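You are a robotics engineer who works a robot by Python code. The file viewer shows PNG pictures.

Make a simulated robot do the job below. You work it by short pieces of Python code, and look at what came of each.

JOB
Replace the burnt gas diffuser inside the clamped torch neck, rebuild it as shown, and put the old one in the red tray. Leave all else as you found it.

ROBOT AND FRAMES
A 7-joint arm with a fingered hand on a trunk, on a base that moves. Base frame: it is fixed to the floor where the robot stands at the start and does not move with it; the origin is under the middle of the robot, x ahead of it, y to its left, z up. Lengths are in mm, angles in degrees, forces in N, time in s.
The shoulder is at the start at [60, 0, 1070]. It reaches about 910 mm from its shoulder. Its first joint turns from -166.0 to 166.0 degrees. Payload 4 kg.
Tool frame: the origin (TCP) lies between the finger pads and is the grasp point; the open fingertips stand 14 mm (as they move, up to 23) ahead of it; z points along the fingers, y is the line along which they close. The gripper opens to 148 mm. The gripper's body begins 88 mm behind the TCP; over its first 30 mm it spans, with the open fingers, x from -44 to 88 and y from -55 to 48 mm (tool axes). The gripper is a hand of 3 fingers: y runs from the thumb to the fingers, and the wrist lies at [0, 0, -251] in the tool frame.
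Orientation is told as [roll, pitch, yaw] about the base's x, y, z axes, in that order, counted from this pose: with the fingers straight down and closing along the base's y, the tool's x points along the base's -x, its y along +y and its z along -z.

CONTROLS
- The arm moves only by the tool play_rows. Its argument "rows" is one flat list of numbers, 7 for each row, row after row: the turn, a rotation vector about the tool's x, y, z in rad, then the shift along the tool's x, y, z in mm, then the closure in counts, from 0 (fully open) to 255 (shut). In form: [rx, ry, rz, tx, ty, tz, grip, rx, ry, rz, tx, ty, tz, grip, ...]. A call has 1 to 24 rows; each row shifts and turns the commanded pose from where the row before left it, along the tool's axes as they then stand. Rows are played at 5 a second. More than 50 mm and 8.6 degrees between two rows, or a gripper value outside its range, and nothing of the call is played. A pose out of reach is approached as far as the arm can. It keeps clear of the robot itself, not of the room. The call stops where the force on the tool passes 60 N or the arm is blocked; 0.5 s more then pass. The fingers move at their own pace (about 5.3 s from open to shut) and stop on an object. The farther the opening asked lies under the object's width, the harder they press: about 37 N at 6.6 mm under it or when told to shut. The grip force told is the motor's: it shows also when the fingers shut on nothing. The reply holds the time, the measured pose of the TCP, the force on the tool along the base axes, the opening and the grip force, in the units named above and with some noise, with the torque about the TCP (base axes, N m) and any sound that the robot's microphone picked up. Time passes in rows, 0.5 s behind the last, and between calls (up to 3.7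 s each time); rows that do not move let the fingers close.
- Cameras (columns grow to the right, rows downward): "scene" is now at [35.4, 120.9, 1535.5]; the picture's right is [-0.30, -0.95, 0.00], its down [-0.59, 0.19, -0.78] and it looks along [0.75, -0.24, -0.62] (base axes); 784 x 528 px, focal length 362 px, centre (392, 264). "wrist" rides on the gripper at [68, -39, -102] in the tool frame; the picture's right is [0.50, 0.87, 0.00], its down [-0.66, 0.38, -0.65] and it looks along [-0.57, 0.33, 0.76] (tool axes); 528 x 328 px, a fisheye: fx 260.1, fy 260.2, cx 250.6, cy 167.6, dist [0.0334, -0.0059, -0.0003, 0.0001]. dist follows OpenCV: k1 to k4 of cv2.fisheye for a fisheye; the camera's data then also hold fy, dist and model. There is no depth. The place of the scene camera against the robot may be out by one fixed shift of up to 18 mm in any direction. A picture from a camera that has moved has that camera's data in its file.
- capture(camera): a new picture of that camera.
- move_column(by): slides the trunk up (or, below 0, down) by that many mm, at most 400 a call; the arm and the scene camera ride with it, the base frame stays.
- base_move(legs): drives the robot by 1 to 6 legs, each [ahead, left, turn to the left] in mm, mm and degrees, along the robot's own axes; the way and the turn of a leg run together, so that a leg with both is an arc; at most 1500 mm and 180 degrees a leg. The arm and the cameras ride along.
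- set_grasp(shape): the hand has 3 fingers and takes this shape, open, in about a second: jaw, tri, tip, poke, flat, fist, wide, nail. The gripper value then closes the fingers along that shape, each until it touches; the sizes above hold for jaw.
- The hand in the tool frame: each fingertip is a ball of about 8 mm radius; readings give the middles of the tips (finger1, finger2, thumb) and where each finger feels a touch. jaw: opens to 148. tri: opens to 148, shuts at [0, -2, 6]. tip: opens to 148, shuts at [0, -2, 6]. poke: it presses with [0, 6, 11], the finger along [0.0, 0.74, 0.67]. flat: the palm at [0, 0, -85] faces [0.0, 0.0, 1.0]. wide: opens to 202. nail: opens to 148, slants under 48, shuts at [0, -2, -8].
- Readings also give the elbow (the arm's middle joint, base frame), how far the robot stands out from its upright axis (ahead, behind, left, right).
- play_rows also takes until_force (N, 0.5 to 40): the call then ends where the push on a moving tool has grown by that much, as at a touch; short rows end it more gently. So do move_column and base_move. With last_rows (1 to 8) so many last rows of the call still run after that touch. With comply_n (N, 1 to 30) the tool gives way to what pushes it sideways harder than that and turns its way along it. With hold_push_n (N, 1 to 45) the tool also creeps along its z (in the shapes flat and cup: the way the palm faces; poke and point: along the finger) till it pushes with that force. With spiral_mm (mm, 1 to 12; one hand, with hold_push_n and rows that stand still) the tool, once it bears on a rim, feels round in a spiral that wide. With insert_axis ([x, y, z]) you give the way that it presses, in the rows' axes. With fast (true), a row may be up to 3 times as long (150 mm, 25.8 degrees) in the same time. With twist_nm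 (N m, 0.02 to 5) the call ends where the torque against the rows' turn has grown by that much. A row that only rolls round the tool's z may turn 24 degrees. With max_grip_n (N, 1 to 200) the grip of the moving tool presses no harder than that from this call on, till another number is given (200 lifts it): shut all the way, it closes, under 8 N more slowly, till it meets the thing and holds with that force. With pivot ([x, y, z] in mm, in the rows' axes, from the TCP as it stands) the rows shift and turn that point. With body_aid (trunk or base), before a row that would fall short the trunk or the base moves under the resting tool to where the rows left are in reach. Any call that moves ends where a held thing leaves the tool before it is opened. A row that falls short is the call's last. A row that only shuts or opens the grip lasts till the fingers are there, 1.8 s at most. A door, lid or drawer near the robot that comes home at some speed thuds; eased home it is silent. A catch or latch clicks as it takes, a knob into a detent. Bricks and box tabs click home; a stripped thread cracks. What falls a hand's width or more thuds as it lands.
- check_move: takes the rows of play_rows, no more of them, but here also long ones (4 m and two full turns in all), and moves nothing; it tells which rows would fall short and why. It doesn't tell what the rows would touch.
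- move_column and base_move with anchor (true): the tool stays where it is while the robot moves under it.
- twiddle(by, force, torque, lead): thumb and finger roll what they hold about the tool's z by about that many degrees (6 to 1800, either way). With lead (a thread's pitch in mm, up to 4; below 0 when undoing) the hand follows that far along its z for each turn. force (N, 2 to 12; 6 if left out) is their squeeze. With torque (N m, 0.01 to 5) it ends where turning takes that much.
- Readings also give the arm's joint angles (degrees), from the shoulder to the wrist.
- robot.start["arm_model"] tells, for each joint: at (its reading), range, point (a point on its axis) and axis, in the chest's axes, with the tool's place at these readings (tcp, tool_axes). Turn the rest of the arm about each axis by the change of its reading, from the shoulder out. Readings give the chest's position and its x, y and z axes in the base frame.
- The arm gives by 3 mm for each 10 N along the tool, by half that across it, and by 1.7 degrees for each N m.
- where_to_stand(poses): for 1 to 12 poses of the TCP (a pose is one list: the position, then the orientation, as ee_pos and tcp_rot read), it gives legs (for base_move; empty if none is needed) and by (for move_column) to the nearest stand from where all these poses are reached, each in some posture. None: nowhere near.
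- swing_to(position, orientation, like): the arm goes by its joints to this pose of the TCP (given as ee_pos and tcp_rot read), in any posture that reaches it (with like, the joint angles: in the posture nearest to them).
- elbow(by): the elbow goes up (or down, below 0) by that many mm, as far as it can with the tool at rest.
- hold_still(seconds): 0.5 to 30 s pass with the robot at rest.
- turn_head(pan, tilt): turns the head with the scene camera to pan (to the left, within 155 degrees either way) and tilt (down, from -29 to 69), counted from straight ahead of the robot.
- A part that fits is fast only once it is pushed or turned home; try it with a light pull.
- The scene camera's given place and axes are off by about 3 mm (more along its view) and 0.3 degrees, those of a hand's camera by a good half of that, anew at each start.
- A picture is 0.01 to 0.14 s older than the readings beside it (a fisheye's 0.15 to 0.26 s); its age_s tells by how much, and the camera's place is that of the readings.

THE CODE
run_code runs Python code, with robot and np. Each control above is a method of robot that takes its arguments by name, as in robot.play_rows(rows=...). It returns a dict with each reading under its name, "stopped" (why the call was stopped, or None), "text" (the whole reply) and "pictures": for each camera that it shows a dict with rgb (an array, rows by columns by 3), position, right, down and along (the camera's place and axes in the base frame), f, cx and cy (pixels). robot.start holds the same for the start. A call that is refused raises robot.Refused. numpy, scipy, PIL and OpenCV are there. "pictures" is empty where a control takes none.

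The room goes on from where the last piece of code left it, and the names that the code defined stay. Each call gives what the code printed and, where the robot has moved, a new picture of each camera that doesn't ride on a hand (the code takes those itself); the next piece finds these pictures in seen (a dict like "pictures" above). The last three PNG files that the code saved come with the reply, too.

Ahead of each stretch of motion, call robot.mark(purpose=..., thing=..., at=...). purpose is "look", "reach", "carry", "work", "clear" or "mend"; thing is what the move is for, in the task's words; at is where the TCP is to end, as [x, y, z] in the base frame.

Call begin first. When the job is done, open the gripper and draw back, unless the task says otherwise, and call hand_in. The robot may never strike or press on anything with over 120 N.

Request:
begin()

```text
The code runs in /workdir/runs/start0.
t: 0.0
ee_pos: [257.9, -222.7, 1200.6]
tcp_rot: [0.0, 0.0, 0.0]
force: [0.3, 0.1, 1.0]
wrist_torque: [-0.06, -0.03, 0.0]
opening: 147.7
grasp_force: 0.0
shape: jaw
fingertips: [[71.2, 41.9, 5.9], [-71.1, 40.5, 6.1], [0.2, -81.2, 5.5]]
joint angles: [-35.6, -28.3, -54.8, 99.2, -23.0, 97.5, -108.8]
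elbow: [-37.3, -105.5, 1376.3]
trunk travel left (down, up): [-505.0, 85.0]
robot x, y, heading: [-2.1, -2.3, 0.1]
stands out: [340.0, 285.0, 317.0, 313.0]
chest position: [-1.2, -1.2, 1069.7]
chest axes: [[1.0, 0.0, 0.0], [0.0, 1.0, 0.0], [0.0, 0.0, 1.0]]
head pan, tilt: [-17.5, 38.5]
at 0 s; pictures: scene
```

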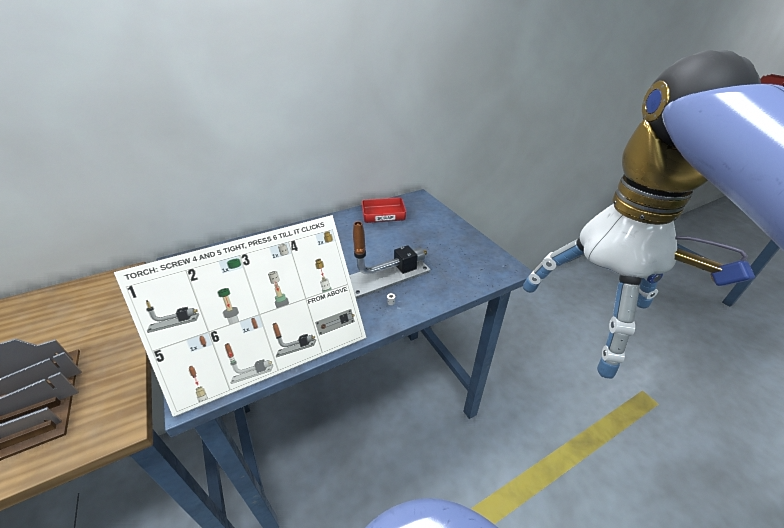

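```python
import cv2, json
from PIL import Image
print(robot.start.keys())
print(robot.start['arm_model'])
p=robot.start['pictures']['scene']
print({k:v for k,v in p.items() if k!='rgb'})
def crop(p,box,s,name):
    im=Image.fromarray(p['rgb'] if isinstance(p,dict) else p).crop(box)
    im=im.resize((int(im.width*s),int(im.height*s)),Image.BICUBIC); im.save(name)
crop(p,(105,205,380,425),4,'a.png')
crop(p,(330,180,460,320),7,'b.png')
w=robot.capture(camera='wrist')
print(w['text'])
print({k:v for k,v in w['pictures']['wrist'].items() if k!='rgb'})
Image.fromarray(w['pictures']['wrist']['rgb']).save('c.png')
```

```text
dict_keys(['stopped', 'text', 't', 'ee_pos', 'tcp_rot', 'force', 'wrist_torque', 'opening', 'grasp_force', 'shape', 'fingertips', 'joint angles', 'elbow', 'trunk travel left (down, up)', 'robot x, y, heading', 'stands out', 'chest position', 'chest axes', 'head pan, tilt', 'pictures', 'arm_model'])
{'at': [-35.58, -28.33, -54.77, 99.19, -23.01, 97.46, -108.82], 'range': [[-164.0, 164.0], [-84.0, 118.0], [-147.0, 147.0], [2.0, 147.0], [-164.0, 164.0], [-115.0, 115.0], [-172.0, 172.0]], 'point': [[60.0, 0.0, -161.7], [60.0, 0.0, 0.2], [21.1, -27.9, 89.1], [-37.4, -106.4, 306.5], [50.9, -151.6, 353.2], [257.3, -222.0, 381.7], [257.3, -222.0, 311.7]], 'axis': [[0.0, 0.0, -1.0], [-0.5818, 0.8133, 0.0], [-0.386, -0.2762, 0.8802], [0.2491, 0.8875, 0.3877], [0.9385, -0.3201, 0.1297], [0.3228, 0.9465, 0.0001], [0.0, 0.0002, -1.0]], 'slides': [False, False, False, False, False, False, False], 'tcp': [257.3, -222.0, 131.1], 'tool_axes': [[-1.0, 0.0002, 0.0], [0.0002, 1.0, 0.0002], [0.0, 0.0002, -1.0]]}
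{'position': array([  35.4,  120.9, 1535.5]), 'right': array([-0.3008, -0.9537,  0.    ]), 'down': array([-0.5939,  0.1873, -0.7824]), 'along': array([ 0.7462, -0.2353, -0.6227]), 'f': 361.8, 'cx': 392.0, 'cy': 264.0, 'age_s': 0.023}
taken
{'position': array([ 189.4, -261.5, 1303.9]), 'right': array([-4.990e-01,  8.666e-01,  4.000e-04]), 'down': array([0.6565, 0.3777, 0.6529]), 'along': array([ 0.5656,  0.3261, -0.7574]), 'f': 260.1, 'cx': 250.6, 'cy': 167.6, 'fy': 260.2, 'dist': array([ 0.0334, -0.0059, -0.0003,  0.0001]), 'model': 'fisheye', 'age_s': 0.174}
at 0 s; pictures: a.png, b.png, c.png
```

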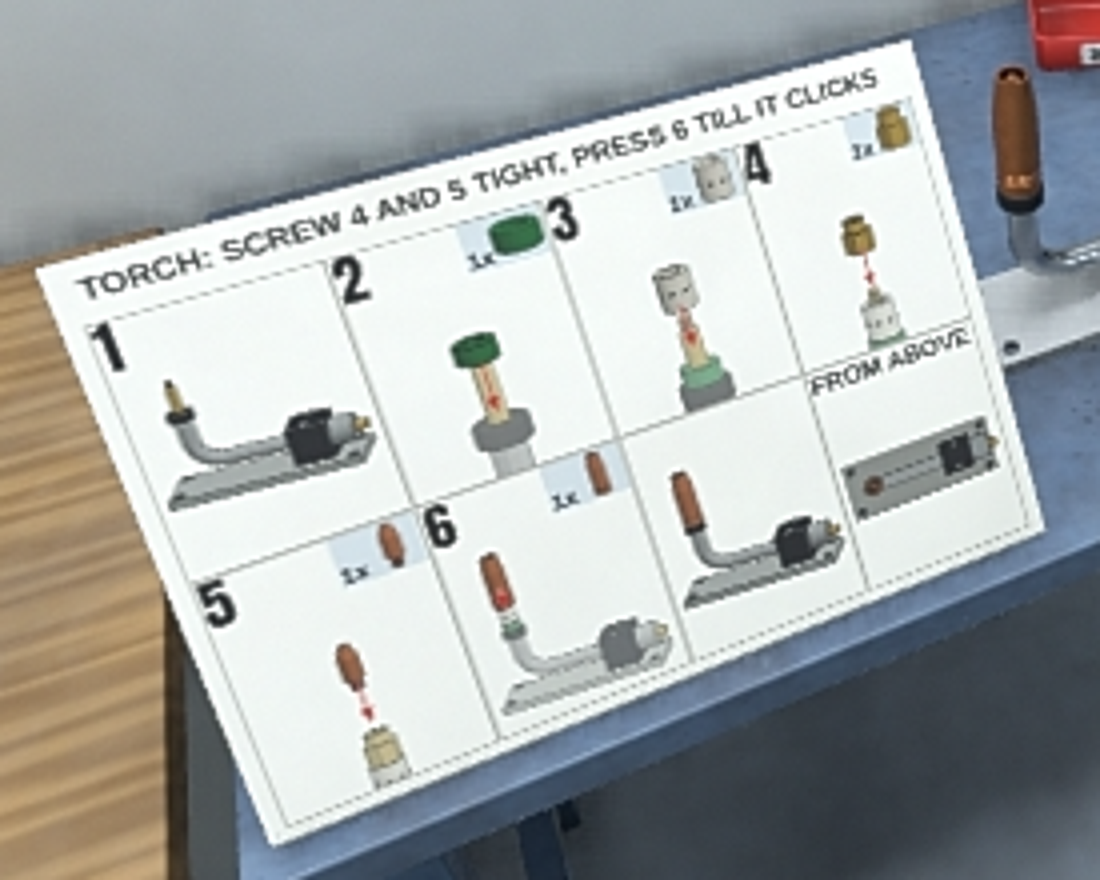

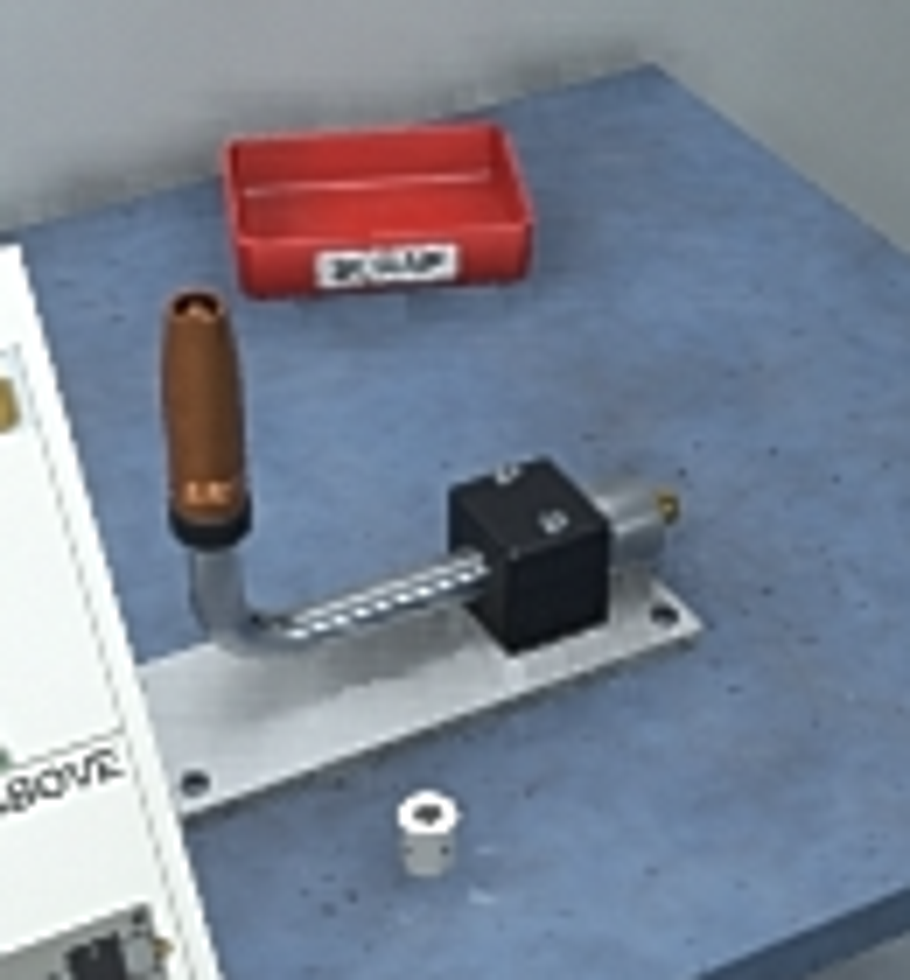

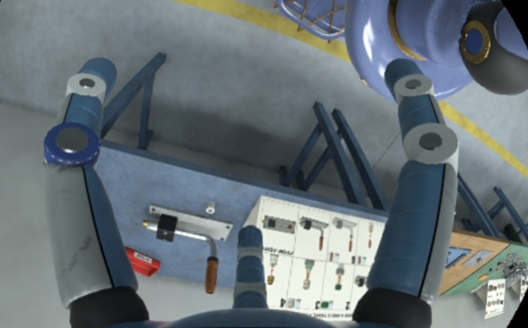

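```python
from scipy.spatial.transform import Rotation as Rot
np.set_printoptions(precision=2,suppress=True,linewidth=150)
def cap(cam,n=1):
    ps=[robot.capture(camera=cam)['pictures'][cam] for _ in range(n)]
    p=dict(ps[-1]); p['rgb']=np.mean([q['rgb'].astype(float) for q in ps],0).round().astype(np.uint8)
    for k in('position','right','down','along'): p[k]=np.mean([q[k] for q in ps],0)
    return p
def camR(p):
    M=np.array([p['right'],p['down'],p['along']]).T
    u,s,vt=np.linalg.svd(M); return u@vt
def ray(p,u,v):
    if p.get('model')=='fisheye':
        x=(u-p['cx'])/p['f']; y=(v-p['cy'])/p['fy']; td=np.hypot(x,y); t=td; k=p['dist']
        for _ in range(20): t=td/(1+k[0]*t**2+k[1]*t**4+k[2]*t**6+k[3]*t**8)
        d=np.array([x/td*np.sin(t),y/td*np.sin(t),np.cos(t)])
    else:
        d=np.array([(u-p['cx'])/p['f'],(v-p['cy'])/p['f'],1.]); d/=np.linalg.norm(d)
    return camR(p)@d
def proj(p,X):
    d=(np.asarray(X,float)-p['position'])@camR(p)
    if p.get('model')=='fisheye':
        r=np.hypot(d[...,0],d[...,1]); t=np.arctan2(r,d[...,2]); k=p['dist']
        td=t*(1+k[0]*t**2+k[1]*t**4+k[2]*t**6+k[3]*t**8)
        return np.stack([p['cx']+p['f']*td*d[...,0]/r,p['cy']+p['fy']*td*d[...,1]/r],-1)
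    return np.stack([p['cx']+p['f']*d[...,0]/d[...,2],p['cy']+p['f']*d[...,1]/d[...,2]],-1)
def onz(p,u,v,z):
    d=ray(p,u,v); return p['position']+d*(z-p['position'][2])/d[2]
def tri(obs):
    A=np.zeros((3,3));b=np.zeros(3)
    for p,u,v in obs:
        d=ray(p,u,v);M=np.eye(3)-np.outer(d,d);A+=M;b+=M@p['position']
    X=np.linalg.solve(A,b)
    return X,[ (proj(p,X)-[u,v]).round(1) for p,u,v in obs]
def zoom(p,box,s,name,marks=(),step=10,lines=()):
    rgb=p['rgb'] if isinstance(p,dict) else p
    im=np.array(Image.fromarray(rgb).crop(box).resize(((box[2]-box[0])*s,(box[3]-box[1])*s),Image.BICUBIC))
    T=lambda u,v:(int(round((u+.5-box[0])*s-.5)),int(round((v+.5-box[1])*s-.5)))
    for u in range(-(-box[0]//step)*step,box[2],step):
        x=T(u,0)[0]; cv2.line(im,(x,0),(x,7),(255,255,0),1); cv2.putText(im,str(u),(x-12,19),0,.38,(255,255,0),1)
    for v in range(-(-box[1]//step)*step,box[3],step):
        y=T(0,v)[1]; cv2.line(im,(0,y),(7,y),(255,255,0),1); cv2.putText(im,str(v),(9,y+4),0,.38,(255,255,0),1)
    for m in marks: cv2.drawMarker(im,T(*m),(0,255,0),cv2.MARKER_CROSS,10,1)
    for L in lines: cv2.polylines(im,[np.array([T(*q) for q in L],np.int32)],False,(0,255,0),1,cv2.LINE_AA)
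    if name: Image.fromarray(im).save(name)
    return im
S0=cap('scene',8);W0=cap('wrist',8)
zoom(S0,(335,185,445,315),8,'a.png')
zoom(W0,(115,190,245,305),8,'b.png')
# rectified card
src=np.float32([[114,272],[332,215],[365.5,337],[173.5,416]]);dst=np.float32([[0,0],[1500,0],[1500,950],[0,950]])
Image.fromarray(cv2.warpPerspective(S0['rgb'],cv2.getPerspectiveTransform(src,dst),(1500,950),flags=cv2.INTER_CUBIC)).save('c.png')
```

```text
at 0 s; pictures: a.png, b.png, c.png
```

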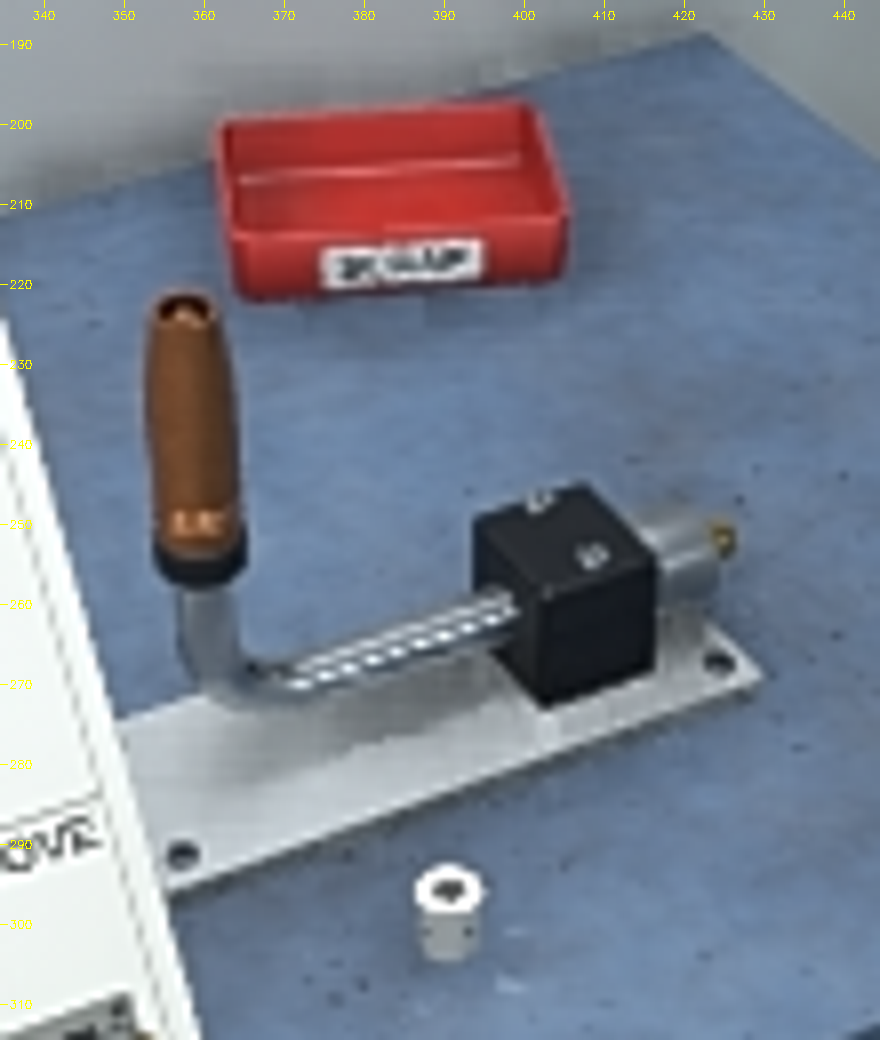

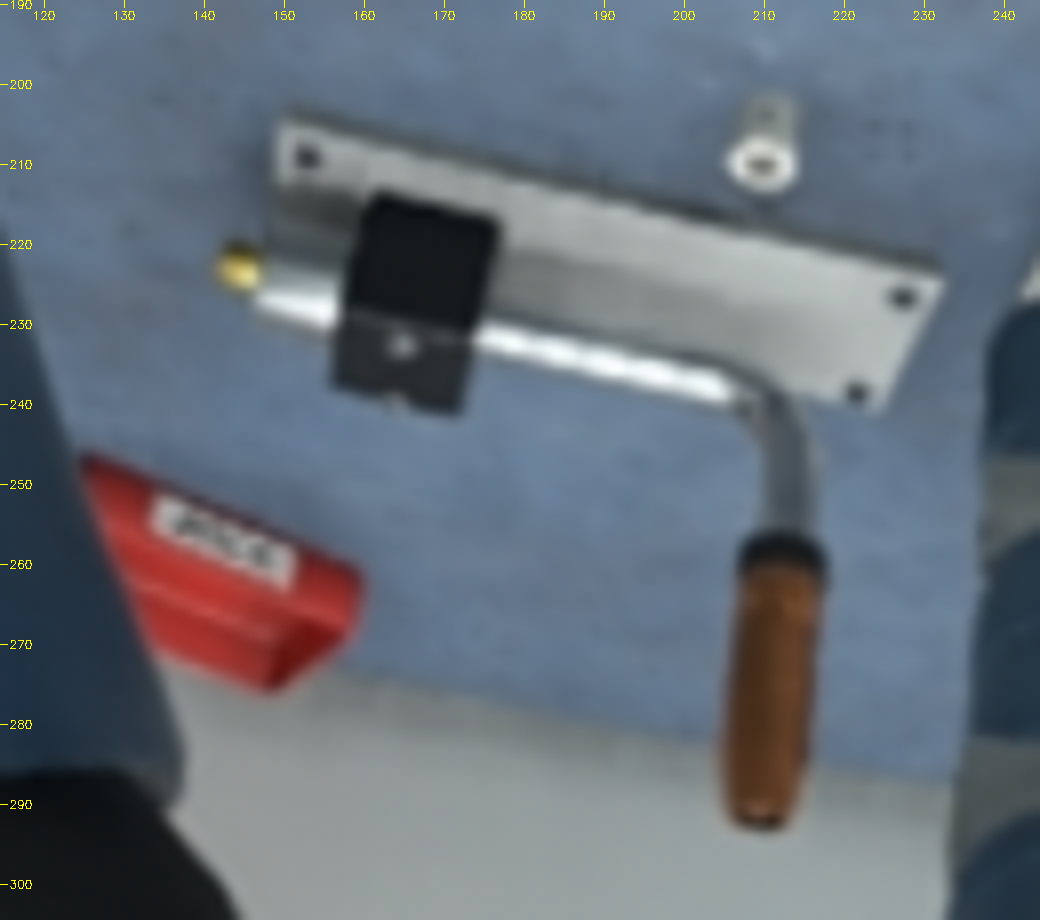

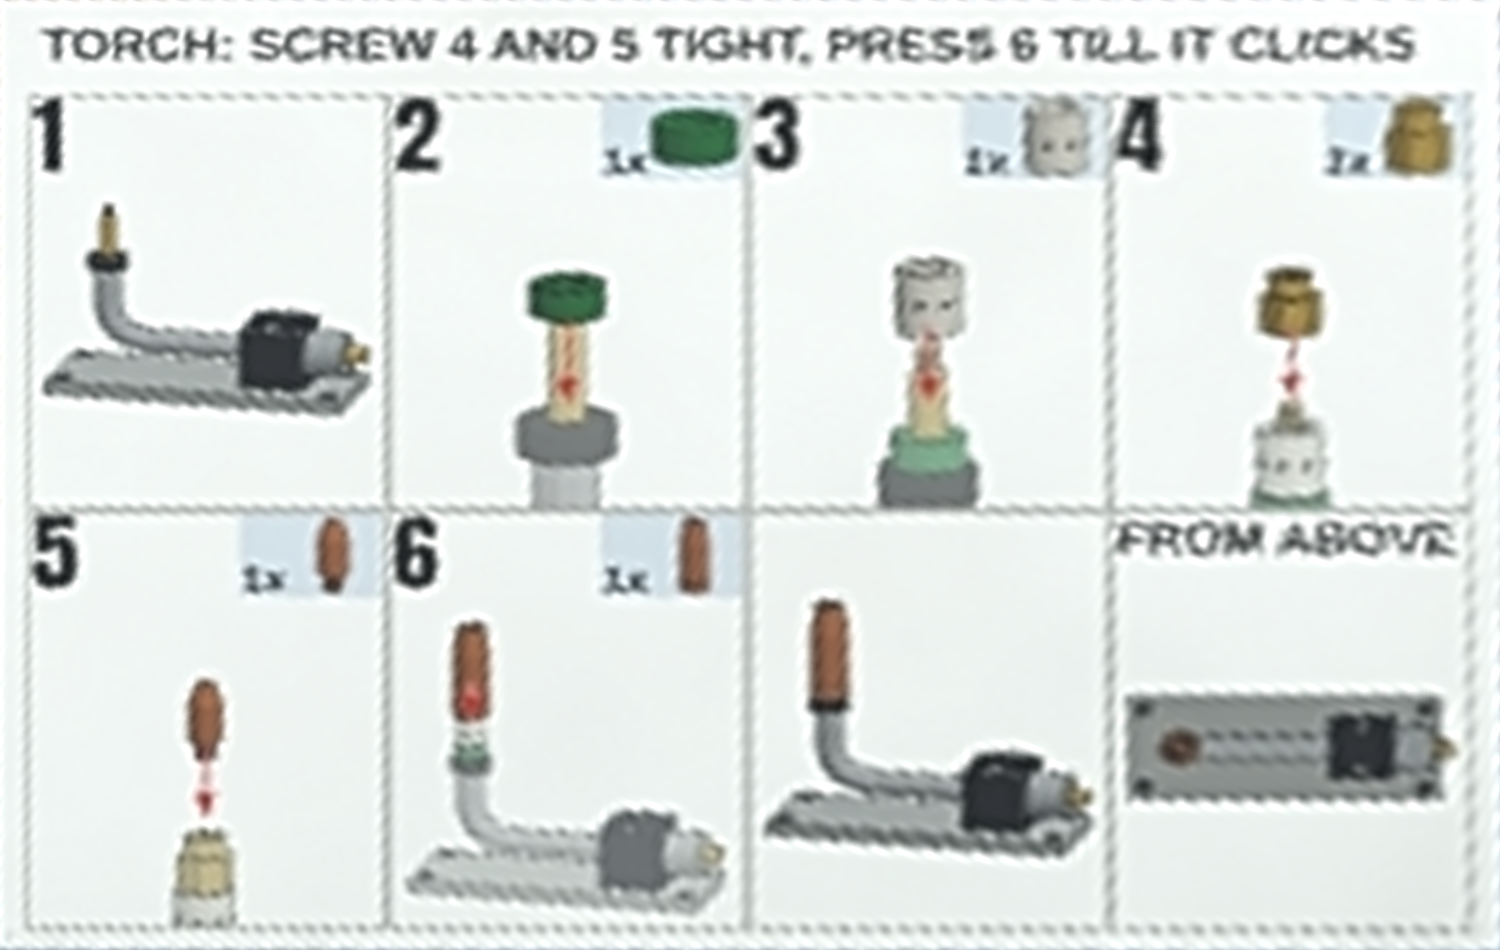

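```python
pts={'nozzle top':((357.4,223),(209.6,291.8)),'diff top':((390.6,295.6),(209.8,210)),'hole near-left':((357.3,291.3),(227.3,226.6)),'hole near-right':((424.4,267.2),(153,209.2)),
'screw near':((408.6,253.8),(164.8,232.5)),'plate corner':((429.8,269),(149.5,204.6)),'collar':((359.5,253.5),(212.3,260))}
for k,(a,b) in pts.items(): print(k,*tri([(S0,*a),(W0,*b)]))
```

```text
nozzle top [ 806.05  -29.96 1044.58] [array([-0.1,  0.8]), array([-0.4,  0.6])]
diff top [712.58 -88.92 857.73] [array([0.1, 1.3]), array([-0.6,  1.1])]
hole near-left [768.32  -9.16 847.17] [array([0. , 1.1]), array([-0.5,  0.9])]
hole near-right [ 816.63 -228.35  842.55] [array([-0.,  1.]), array([-0.6,  0.9])]
screw near [ 820.02 -176.8   902.46] [array([-0.1,  1.1]), array([-0.6,  0.9])]
plate corner [ 807.93 -242.74  838.37] [array([-0. ,  1.1]), array([-0.6,  1. ])]
collar [807.39 -30.31 947.2 ] [array([-0. ,  0.7]), array([-0.3,  0.6])]
at 0 s; pictures: none, as the robot has not moved
```

```python
for k,(u,v) in {'bench near right':(533,276),'bench far right':(423,188.5),'bench near left':(165,430),'card BL':(173.5,416),'card BR':(365.5,337),'tray nl':(364.5,222),'tray nr':(404.5,219),'wood nr':(151,440)}.items():
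    print(k,onz(S0,u,v,832))
for k,(u,v) in {'leg r':(470,416),'line':(650,397)}.items(): print(k,onz(S0,u,v,0))
for k,(u,v) in {'tray':(362,199.5),'t2':(400.5,197),'t3':(405.5,211),'t4':(363.5,214)}.items(): print(k,onz(S0,u,v,862))
print(tri([(S0,365.5,337),(W0,261,196)]))
for z in (1000,1050,1100,1150): print(z,onz(S0,332,215,z),onz(S0,114,272,z))
print(robot.where_to_stand(poses=[[806,-30,1150,0,0,0],[712,-89,845,0,0,0],[1050,-200,900,0,0,0],[720,-250,845,0,0,0]]))
zoom(W0,(0,0,528,328),3,'a.png',step=20)
zoom(S0,(0,0,784,528),2,'b.png',step=40)
```

```text
bench near right [ 696.17 -530.65  832.  ]
bench far right [1328.25 -424.39  832.  ]
bench near left [510.09 442.64 832.  ]
card BL [536.96 430.95 832.  ]
card BR [619.76   5.83 832.  ]
tray nl [1143.75 -123.23  832.  ]
tray nr [1119.51 -269.5   832.  ]
wood nr [496.51 465.21 832.  ]
leg r [ 732.34 -463.7     0.  ]
line [  564.01 -1306.96     0.  ]
tray [1257.7 -143.4  862. ]
t2 [1232.2  -291.26  862.  ]
t3 [1124.92 -274.56  862.  ]
t4 [1150.44 -122.65  862.  ]
(array([605.81,   8.39, 845.03]), [array([0.1, 1. ]), array([-0.4,  0.8])])
1000 [ 943.69   14.65 1000.  ] [ 842.11  540.59 1000.  ]
1050 [ 858.89   24.57 1050.  ] [ 766.79  501.4  1050.  ]
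1100 [ 774.08   34.49 1100.  ] [ 691.46  462.22 1100.  ]
1150 [ 689.27   44.41 1150.  ] [ 616.14  423.03 1150.  ]
{'stopped': None, 'text': 'legs: [[375.0, -225.0, 0.0]]\nby: 0.0', 'legs': [[375.0, -225.0, 0.0]], 'by': 0.0, 'pictures': {}}
at 0 s; pictures: scene, a.png, b.png
```

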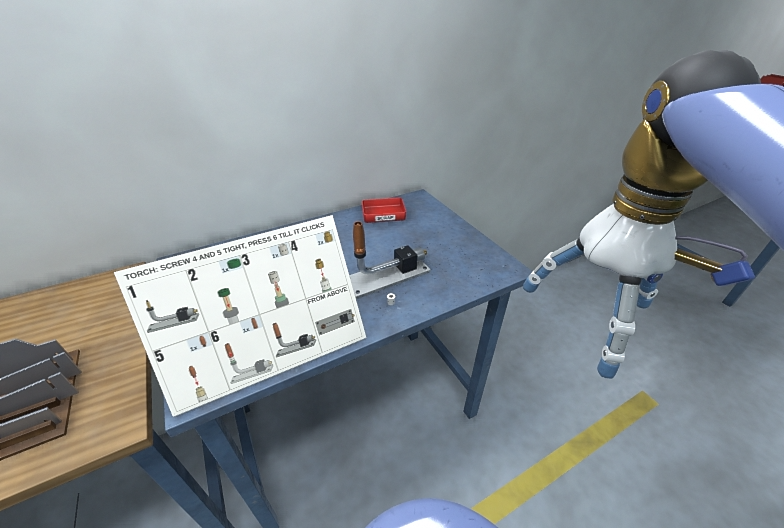

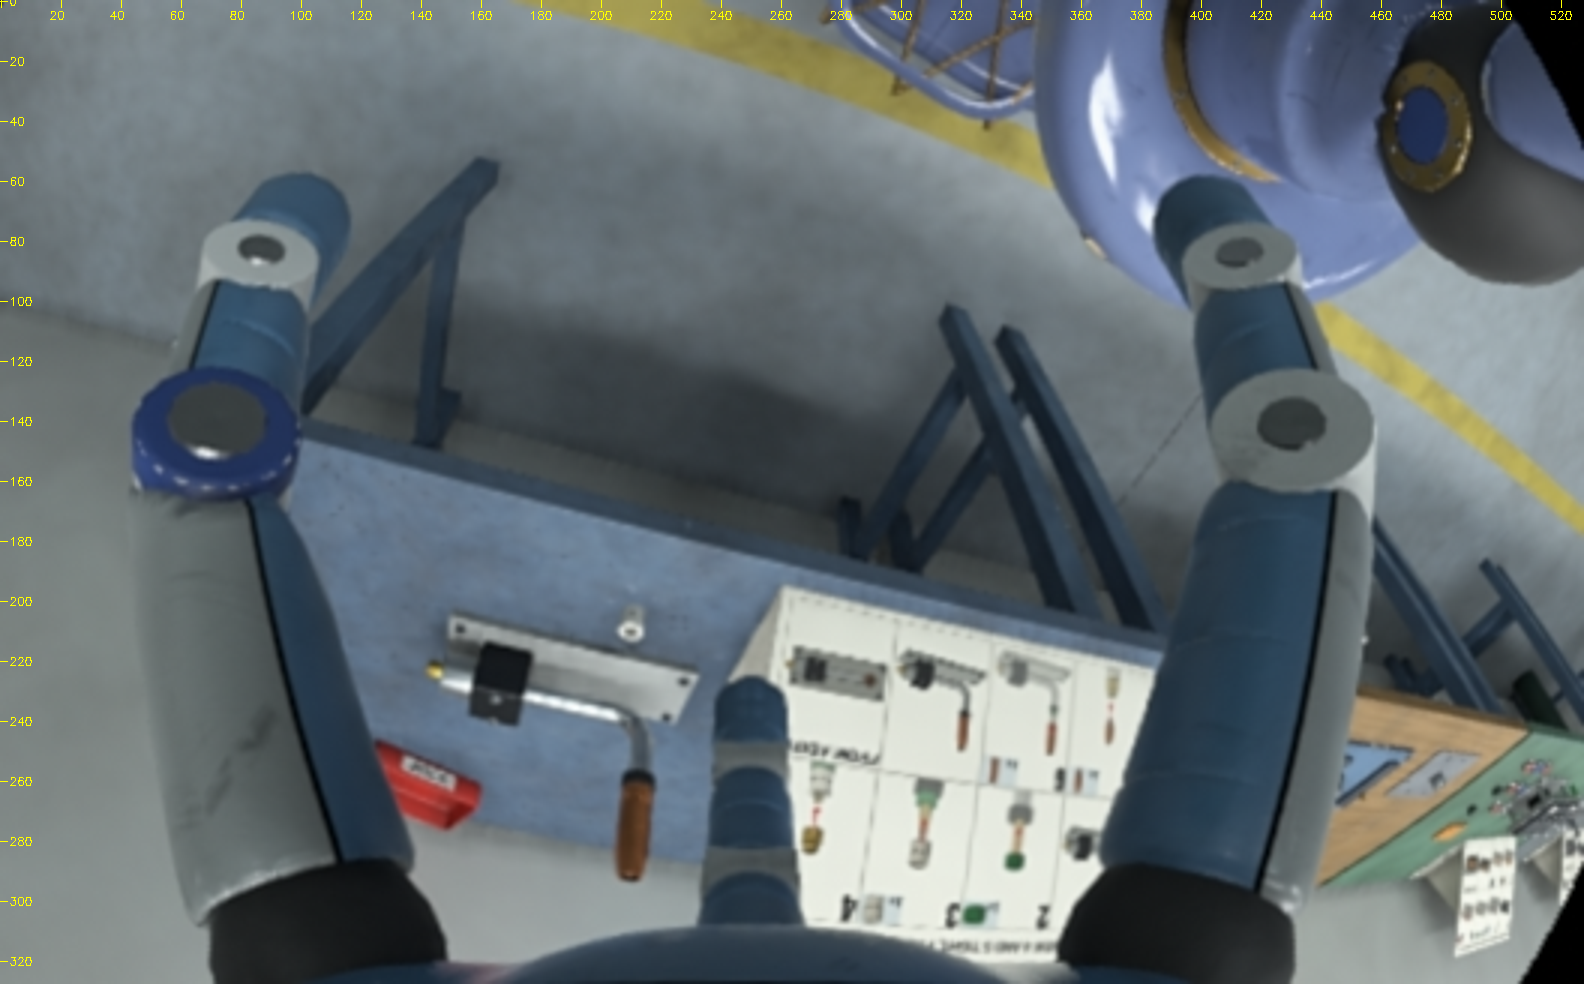

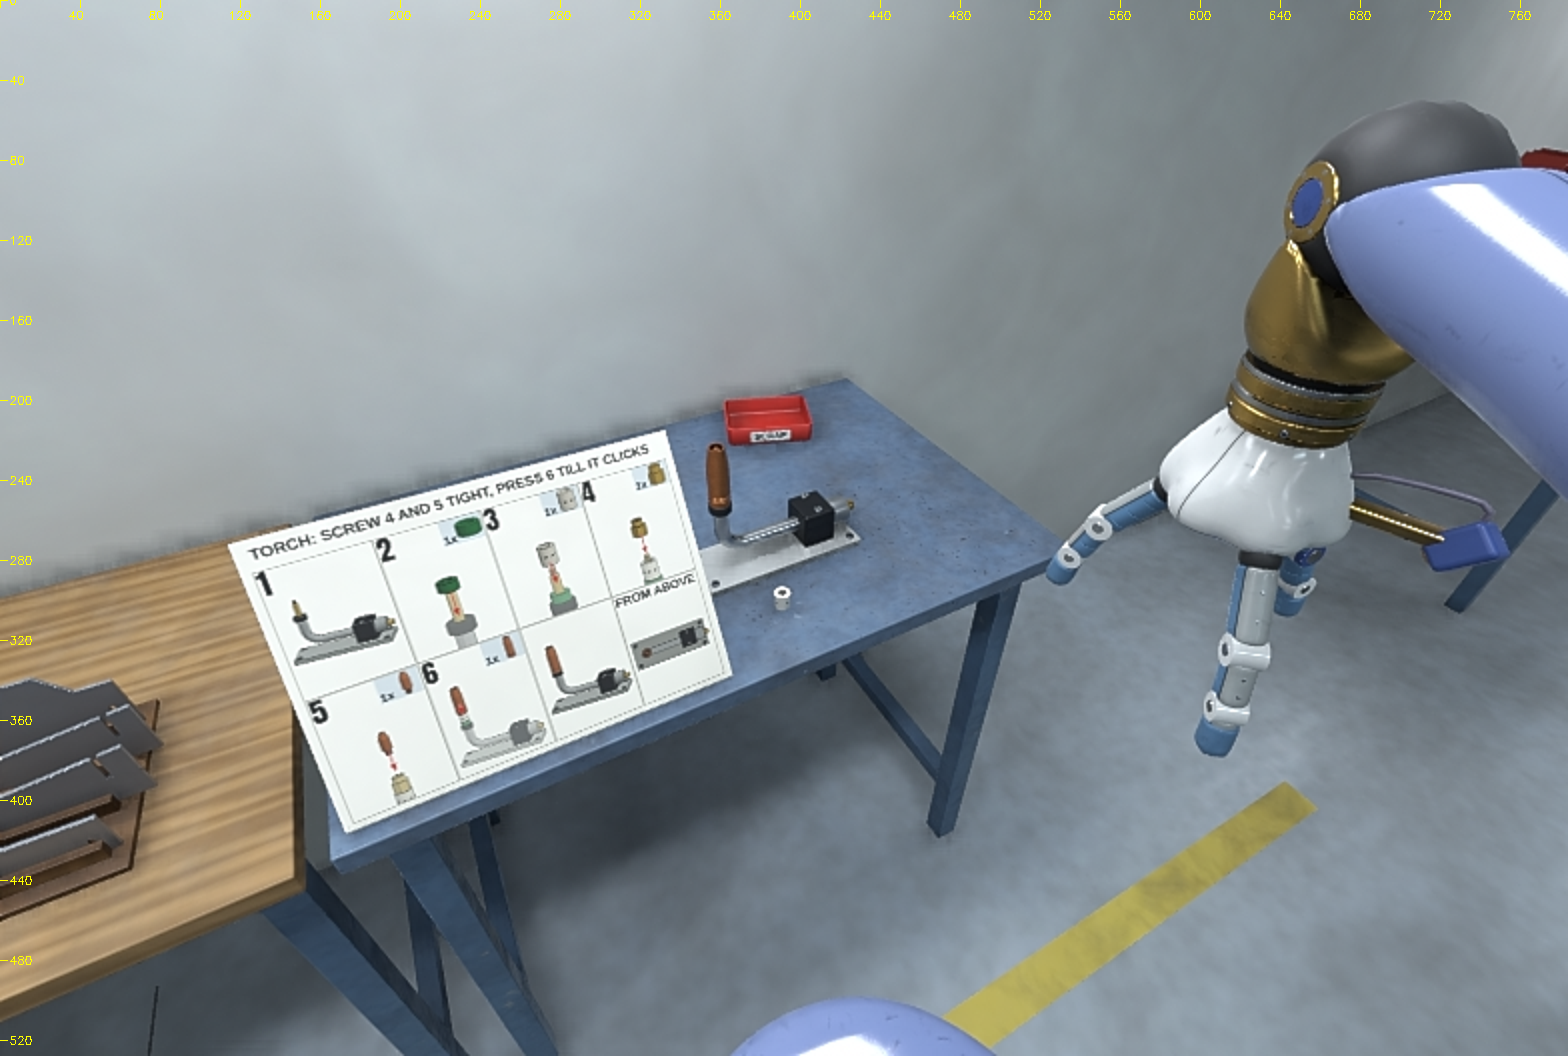

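```python
base=[[806,-30,1160,0,0,20],[806,-30,980,0,0,20],[712,-89,845,0,0,20],[720,-250,845,0,0,20]]
for extra in ([],[[1170,-205,860,0,0,20]],[[1170,-205,860,0,-15,10]],[[1170,-205,860,0,-25,10]],[[1170,-205,860,0,-35,10]]):
    print(extra,robot.where_to_stand(poses=base+extra)['text'])
for z in (0,200,400,600,800,850,900): print(z,onz(W0,328,41,z),onz(W0,277,3,z),onz(W0,385,97,z),onz(W0,346,30,z),onz(S0,425,499,z))
zoom(W0,(250,0,528,130),5,'a.png',step=20)
```

```text
[] legs: [[300.0, 0.0, 0.0]]
by: 0.0
[[1170, -205, 860, 0, 0, 20]] legs: None
by: None
[[1170, -205, 860, 0, -15, 10]] legs: None
by: None
[[1170, -205, 860, 0, -25, 10]] legs: [[450.0, -225.0, 0.0], [0.0, 0.0, 90.0]]
by: 0.0
[[1170, -205, 860, 0, -35, 10]] legs: [[375.0, -225.0, 0.0]]
by: 0.0
0 [243.34 218.18   0.  ] [223.55 -99.08   0.  ] [296.99 710.18   0.  ] [141.73 260.35  -0.  ] [ 487.54 -151.53    0.  ]
200 [235.07 144.6  200.  ] [ 218.31 -123.99  200.  ] [280.49 561.14 200.  ] [149.04 180.31 200.  ] [ 428.65 -116.04  200.  ]
400 [226.8   71.03 400.  ] [ 213.07 -148.9   400.  ] [263.99 412.09 400.  ] [156.35 100.26 400.  ] [369.76 -80.56 400.  ]
600 [218.52  -2.55 600.  ] [ 207.83 -173.82  600.  ] [247.48 263.05 600.  ] [163.66  20.22 600.  ] [310.86 -45.08 600.  ]
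800 [210.25 -76.13 800.  ] [ 202.6  -198.73  800.  ] [230.98 114.01 800.  ] [170.98 -59.83 800.  ] [251.97  -9.59 800.  ]
850 [208.18 -94.52 850.  ] [ 201.29 -204.96  850.  ] [226.85  76.75 850.  ] [172.8  -79.84 850.  ] [237.25  -0.72 850.  ]
900 [ 206.11 -112.91  900.  ] [ 199.98 -211.19  900.  ] [222.73  39.49 900.  ] [174.63 -99.85 900.  ] [222.53   8.15 900.  ]
at 0 s; pictures: scene, a.png
```

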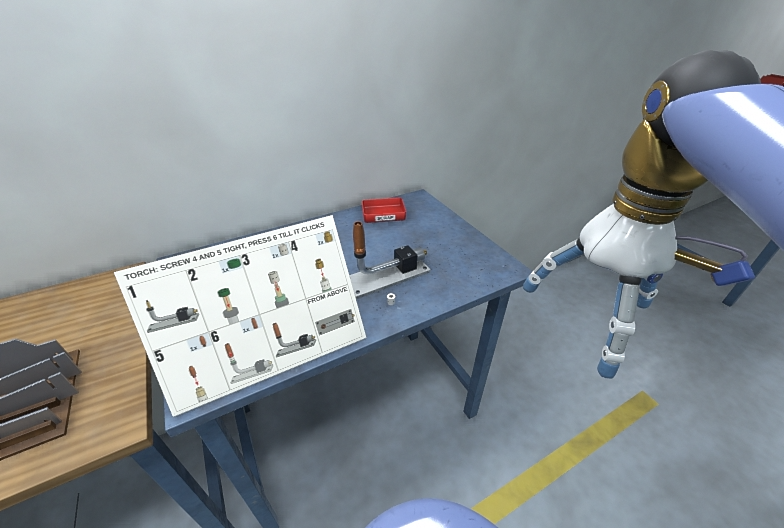

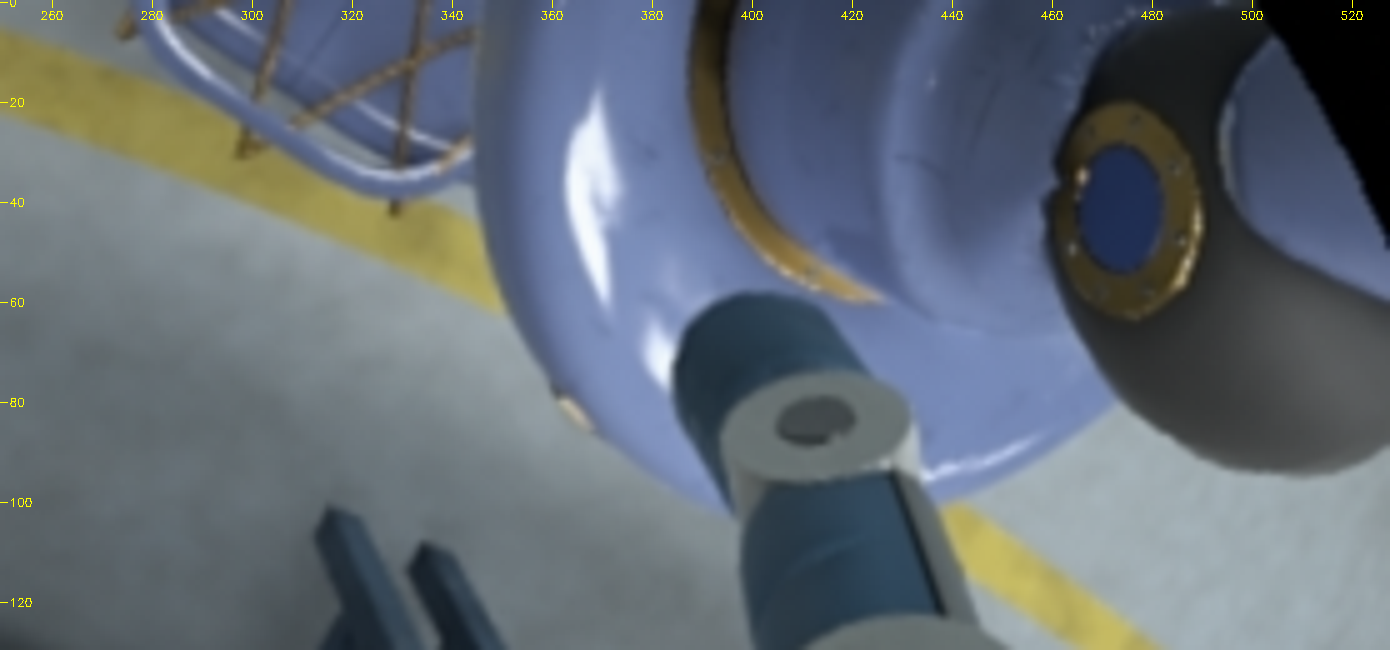

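```python
BA=np.radians(10.8); EX=np.array([np.cos(BA),np.sin(BA),0]); EY=np.array([-np.sin(BA),np.cos(BA),0])
B=lambda X:np.array([X@EX,X@EY,X[2]]); UB=lambda a,b,z:a*EX+b*EY+np.array([0,0,z])
for z in(825,840): print([B(onz(W0,u,v,z)) for u,v in((105,148),(240,183),(385,216))])
KEYS=['t','ee_pos','tcp_rot','force','wrist_torque','opening','grasp_force','fingertips','joint angles']
last=robot.start
robot.mark(purpose='reach',thing='torch nozzle',at=[655,-408,1200])
last=robot.base_move(legs=[[360,-235,0],[0,0,10.8]]) if False else None
# one arc: way and turn run together
last=robot.base_move(legs=[[335,-262,10.8]])
print(last['text'])
```

```text
[array([ 585.37, -523.79,  825.  ]), array([ 585.16, -165.45,  825.  ]), array([580.15, 324.47, 825.  ])]
[array([ 571.33, -516.54,  840.  ]), array([ 571.12, -169.43,  840.  ]), array([566.27, 305.15, 840.  ])]
t: 3.0
ee_pos: [654.1, -399.2, 1201.1]
tcp_rot: [0.0, 0.0, 10.6]
force: [0.5, -0.1, 0.0]
wrist_torque: [0.03, 0.0, -0.04]
opening: 147.7
grasp_force: 0.1
shape: jaw
fingertips: [[71.2, 41.9, 5.9], [-71.1, 40.5, 6.1], [0.2, -81.2, 5.5]]
joint angles: [-35.6, -28.3, -54.8, 99.2, -23.0, 97.5, -108.8]
elbow: [341.7, -339.2, 1374.7]
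trunk travel left (down, up): [-505.0, 85.0]
robot x, y, heading: [359.8, -230.1, 10.5]
stands out: [340.0, 349.0, 321.0, 327.0]
chest position: [360.0, -228.3, 1070.0]
chest axes: [[0.9829, 0.1839, -0.0001], [-0.1839, 0.9829, 0.0002], [0.0001, -0.0002, 1.0]]
head pan, tilt: [-17.5, 38.5]
at 3 s; pictures: scene
```

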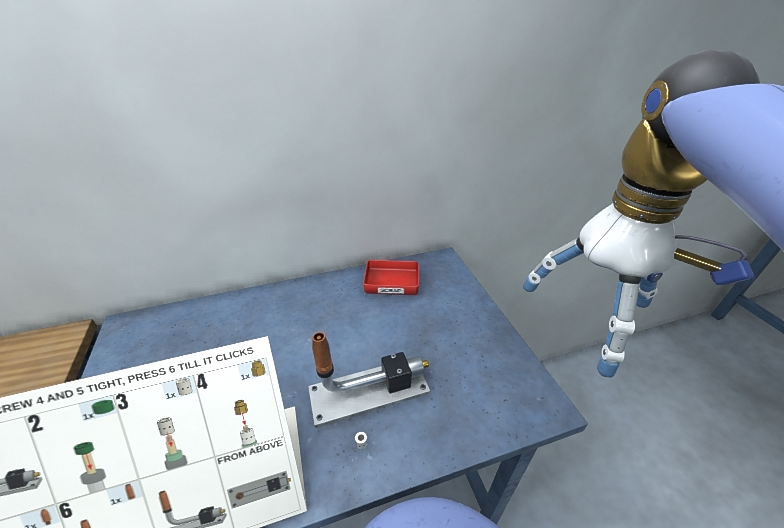

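```python
S1=cap('scene',8);W1=cap('wrist',8)
zoom(S1,(295,322,440,455),8,'a.png')
zoom(W1,(0,0,528,328),3,'b.png',step=20)
zoom(S1,(0,325,320,528),5,'c.png')
```

```text
at 3 s; pictures: a.png, b.png, c.png
```

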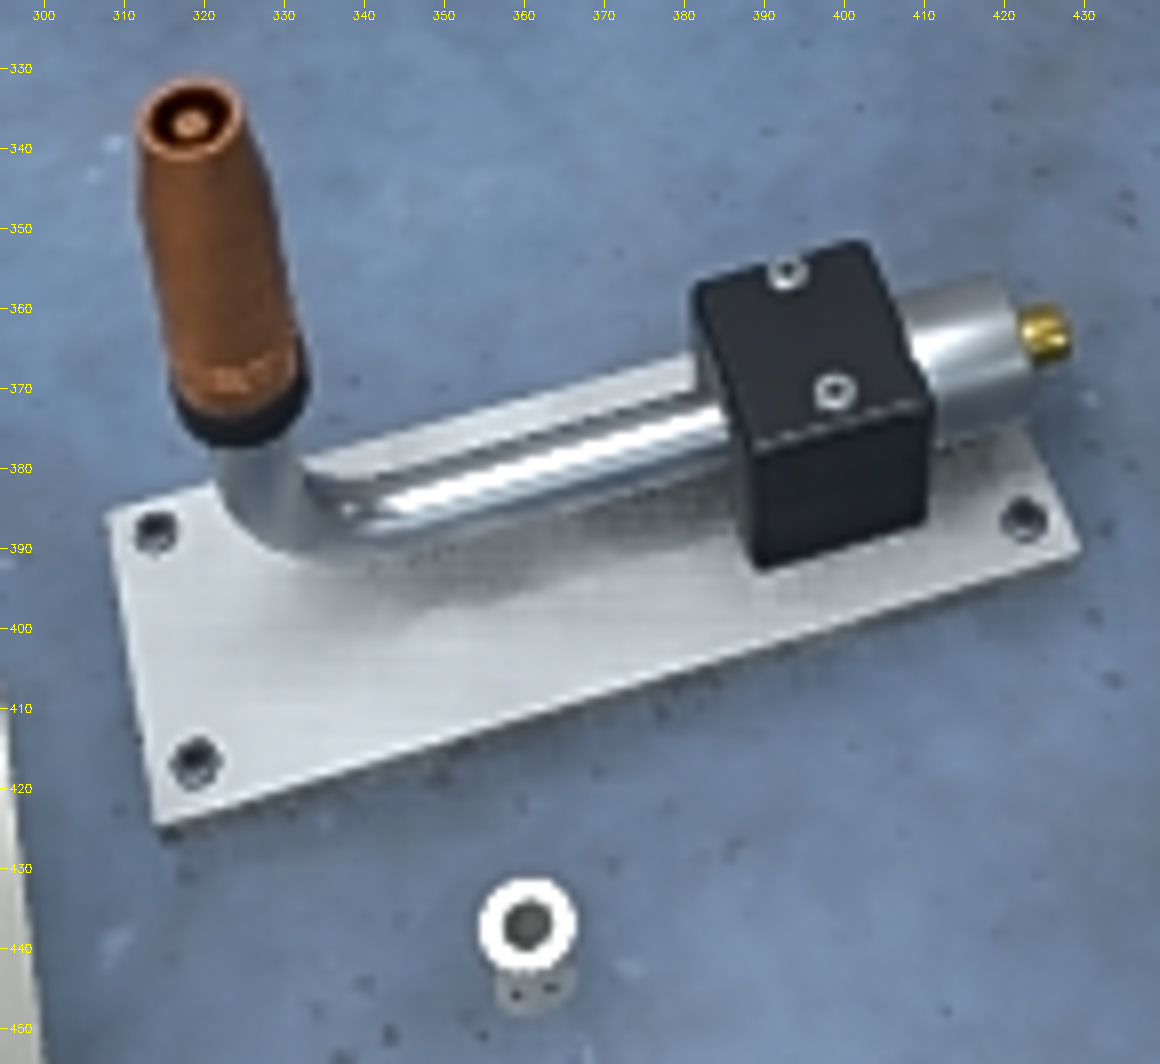

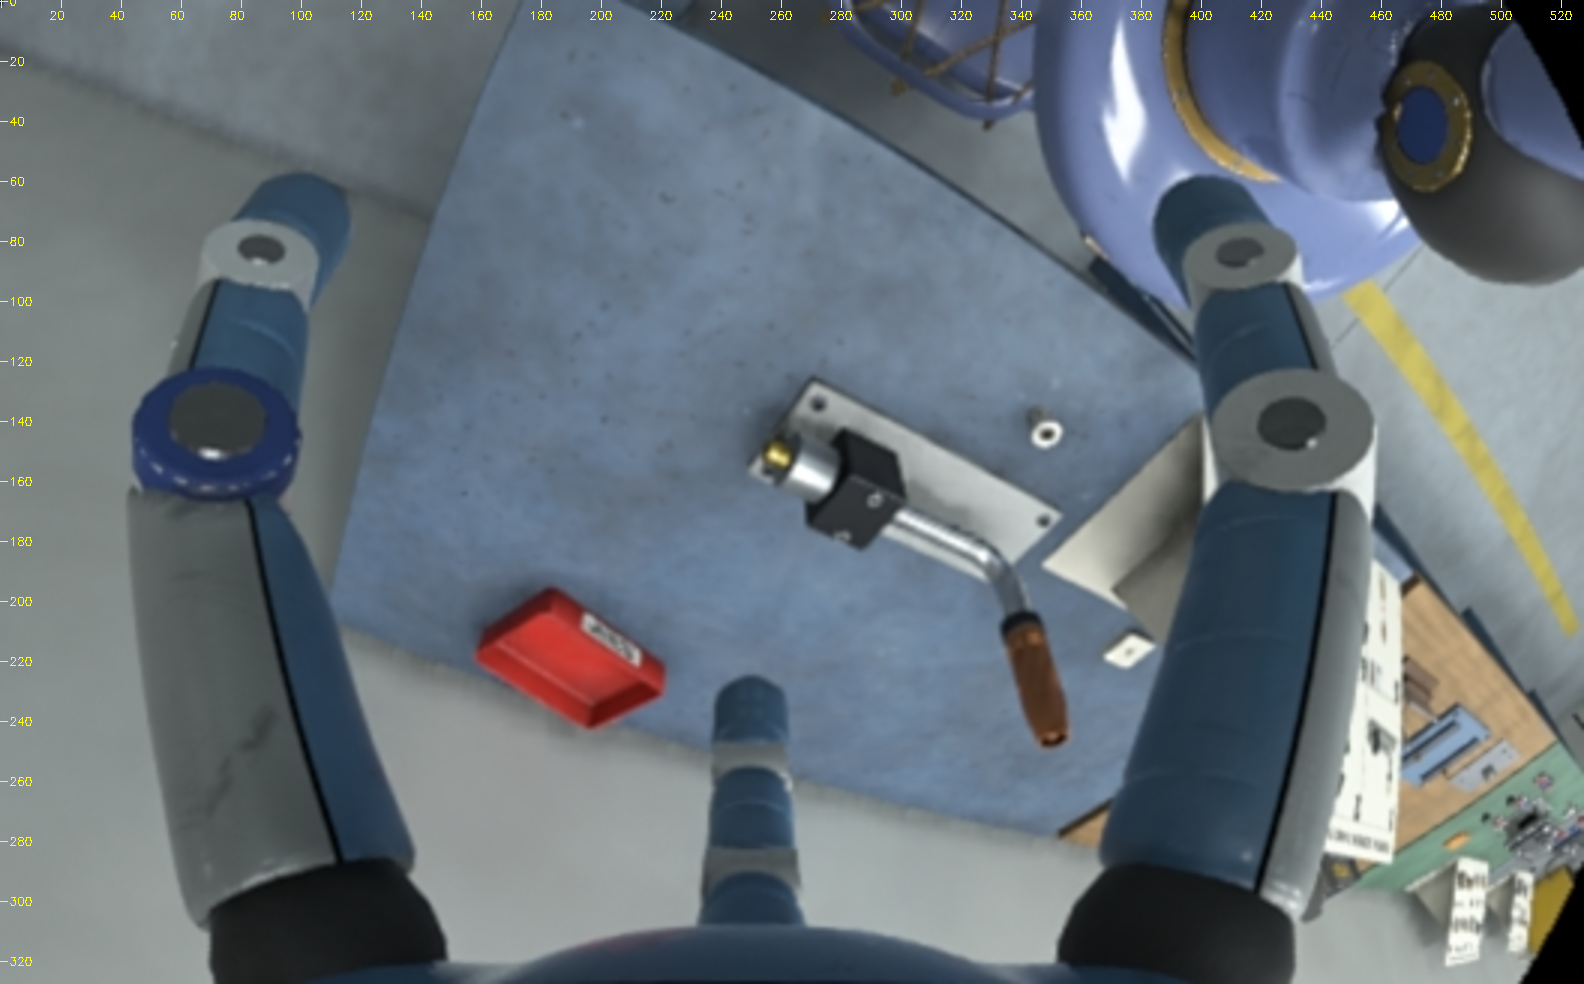

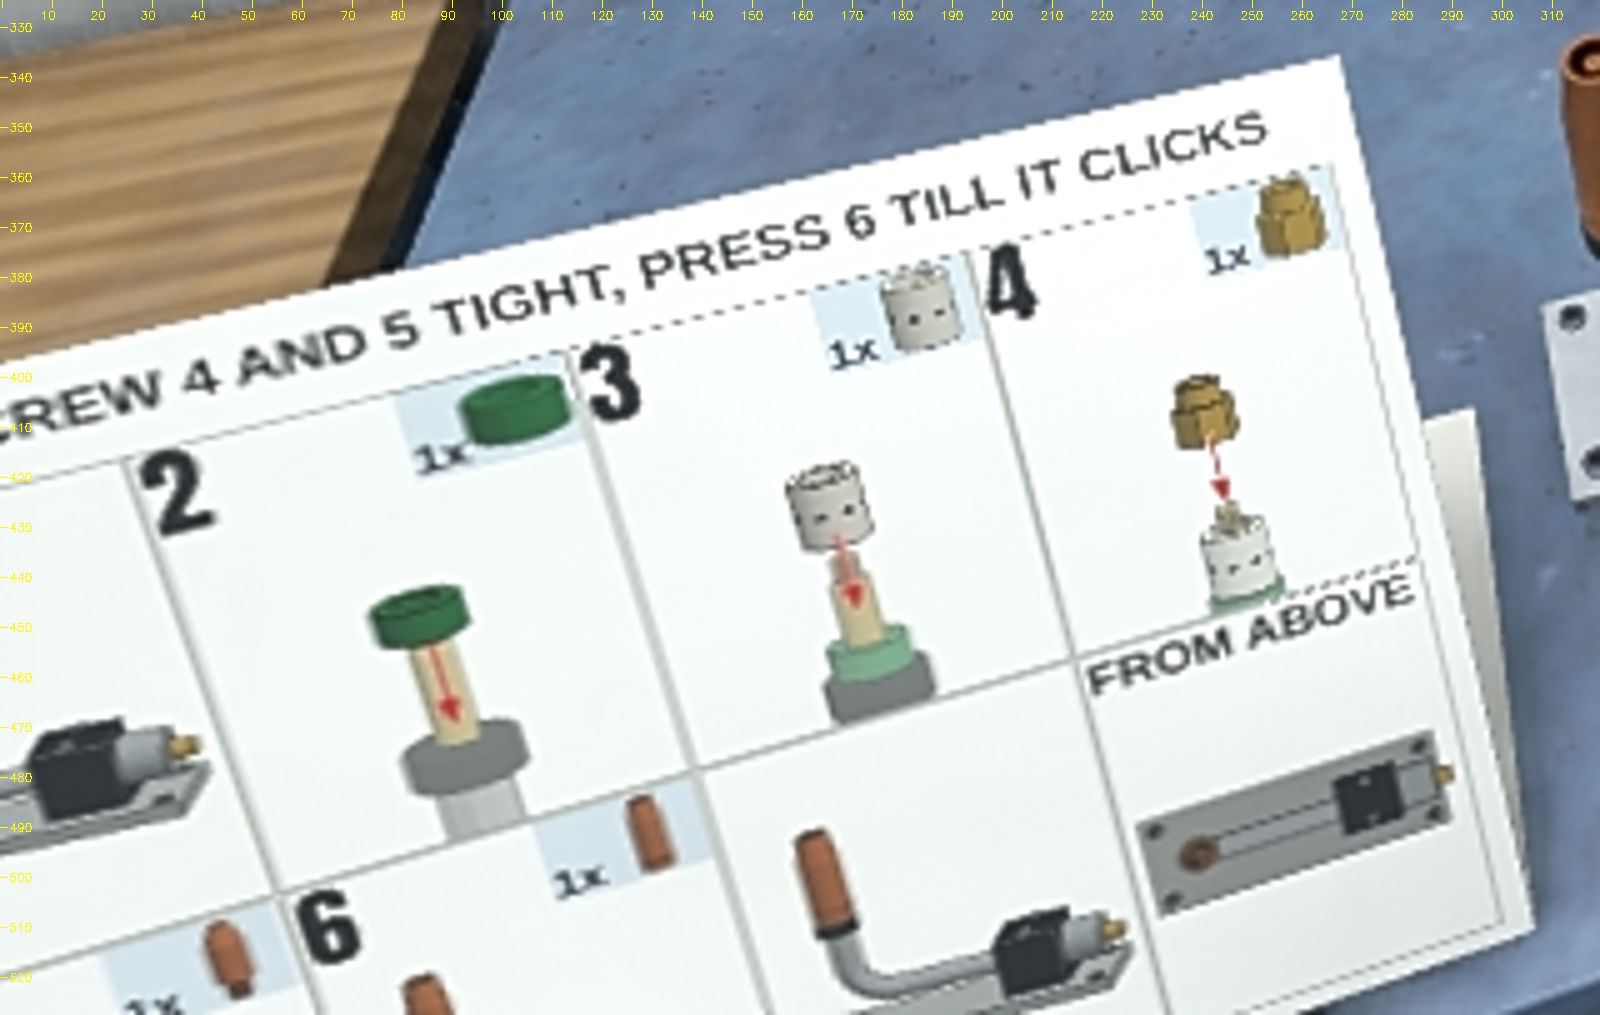

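```python
zoom(W1,(240,115,390,255),7,'a.png')
zoom(S1,(510,230,680,390),6,'b.png')
a=zoom(W1,(150,185,230,250),8,None);b=zoom(S1,(352,245,432,310),8,None)
Image.fromarray(np.hstack([a,b])).save('c.png')
```

```text
at 3 s; pictures: a.png, b.png, c.png
```

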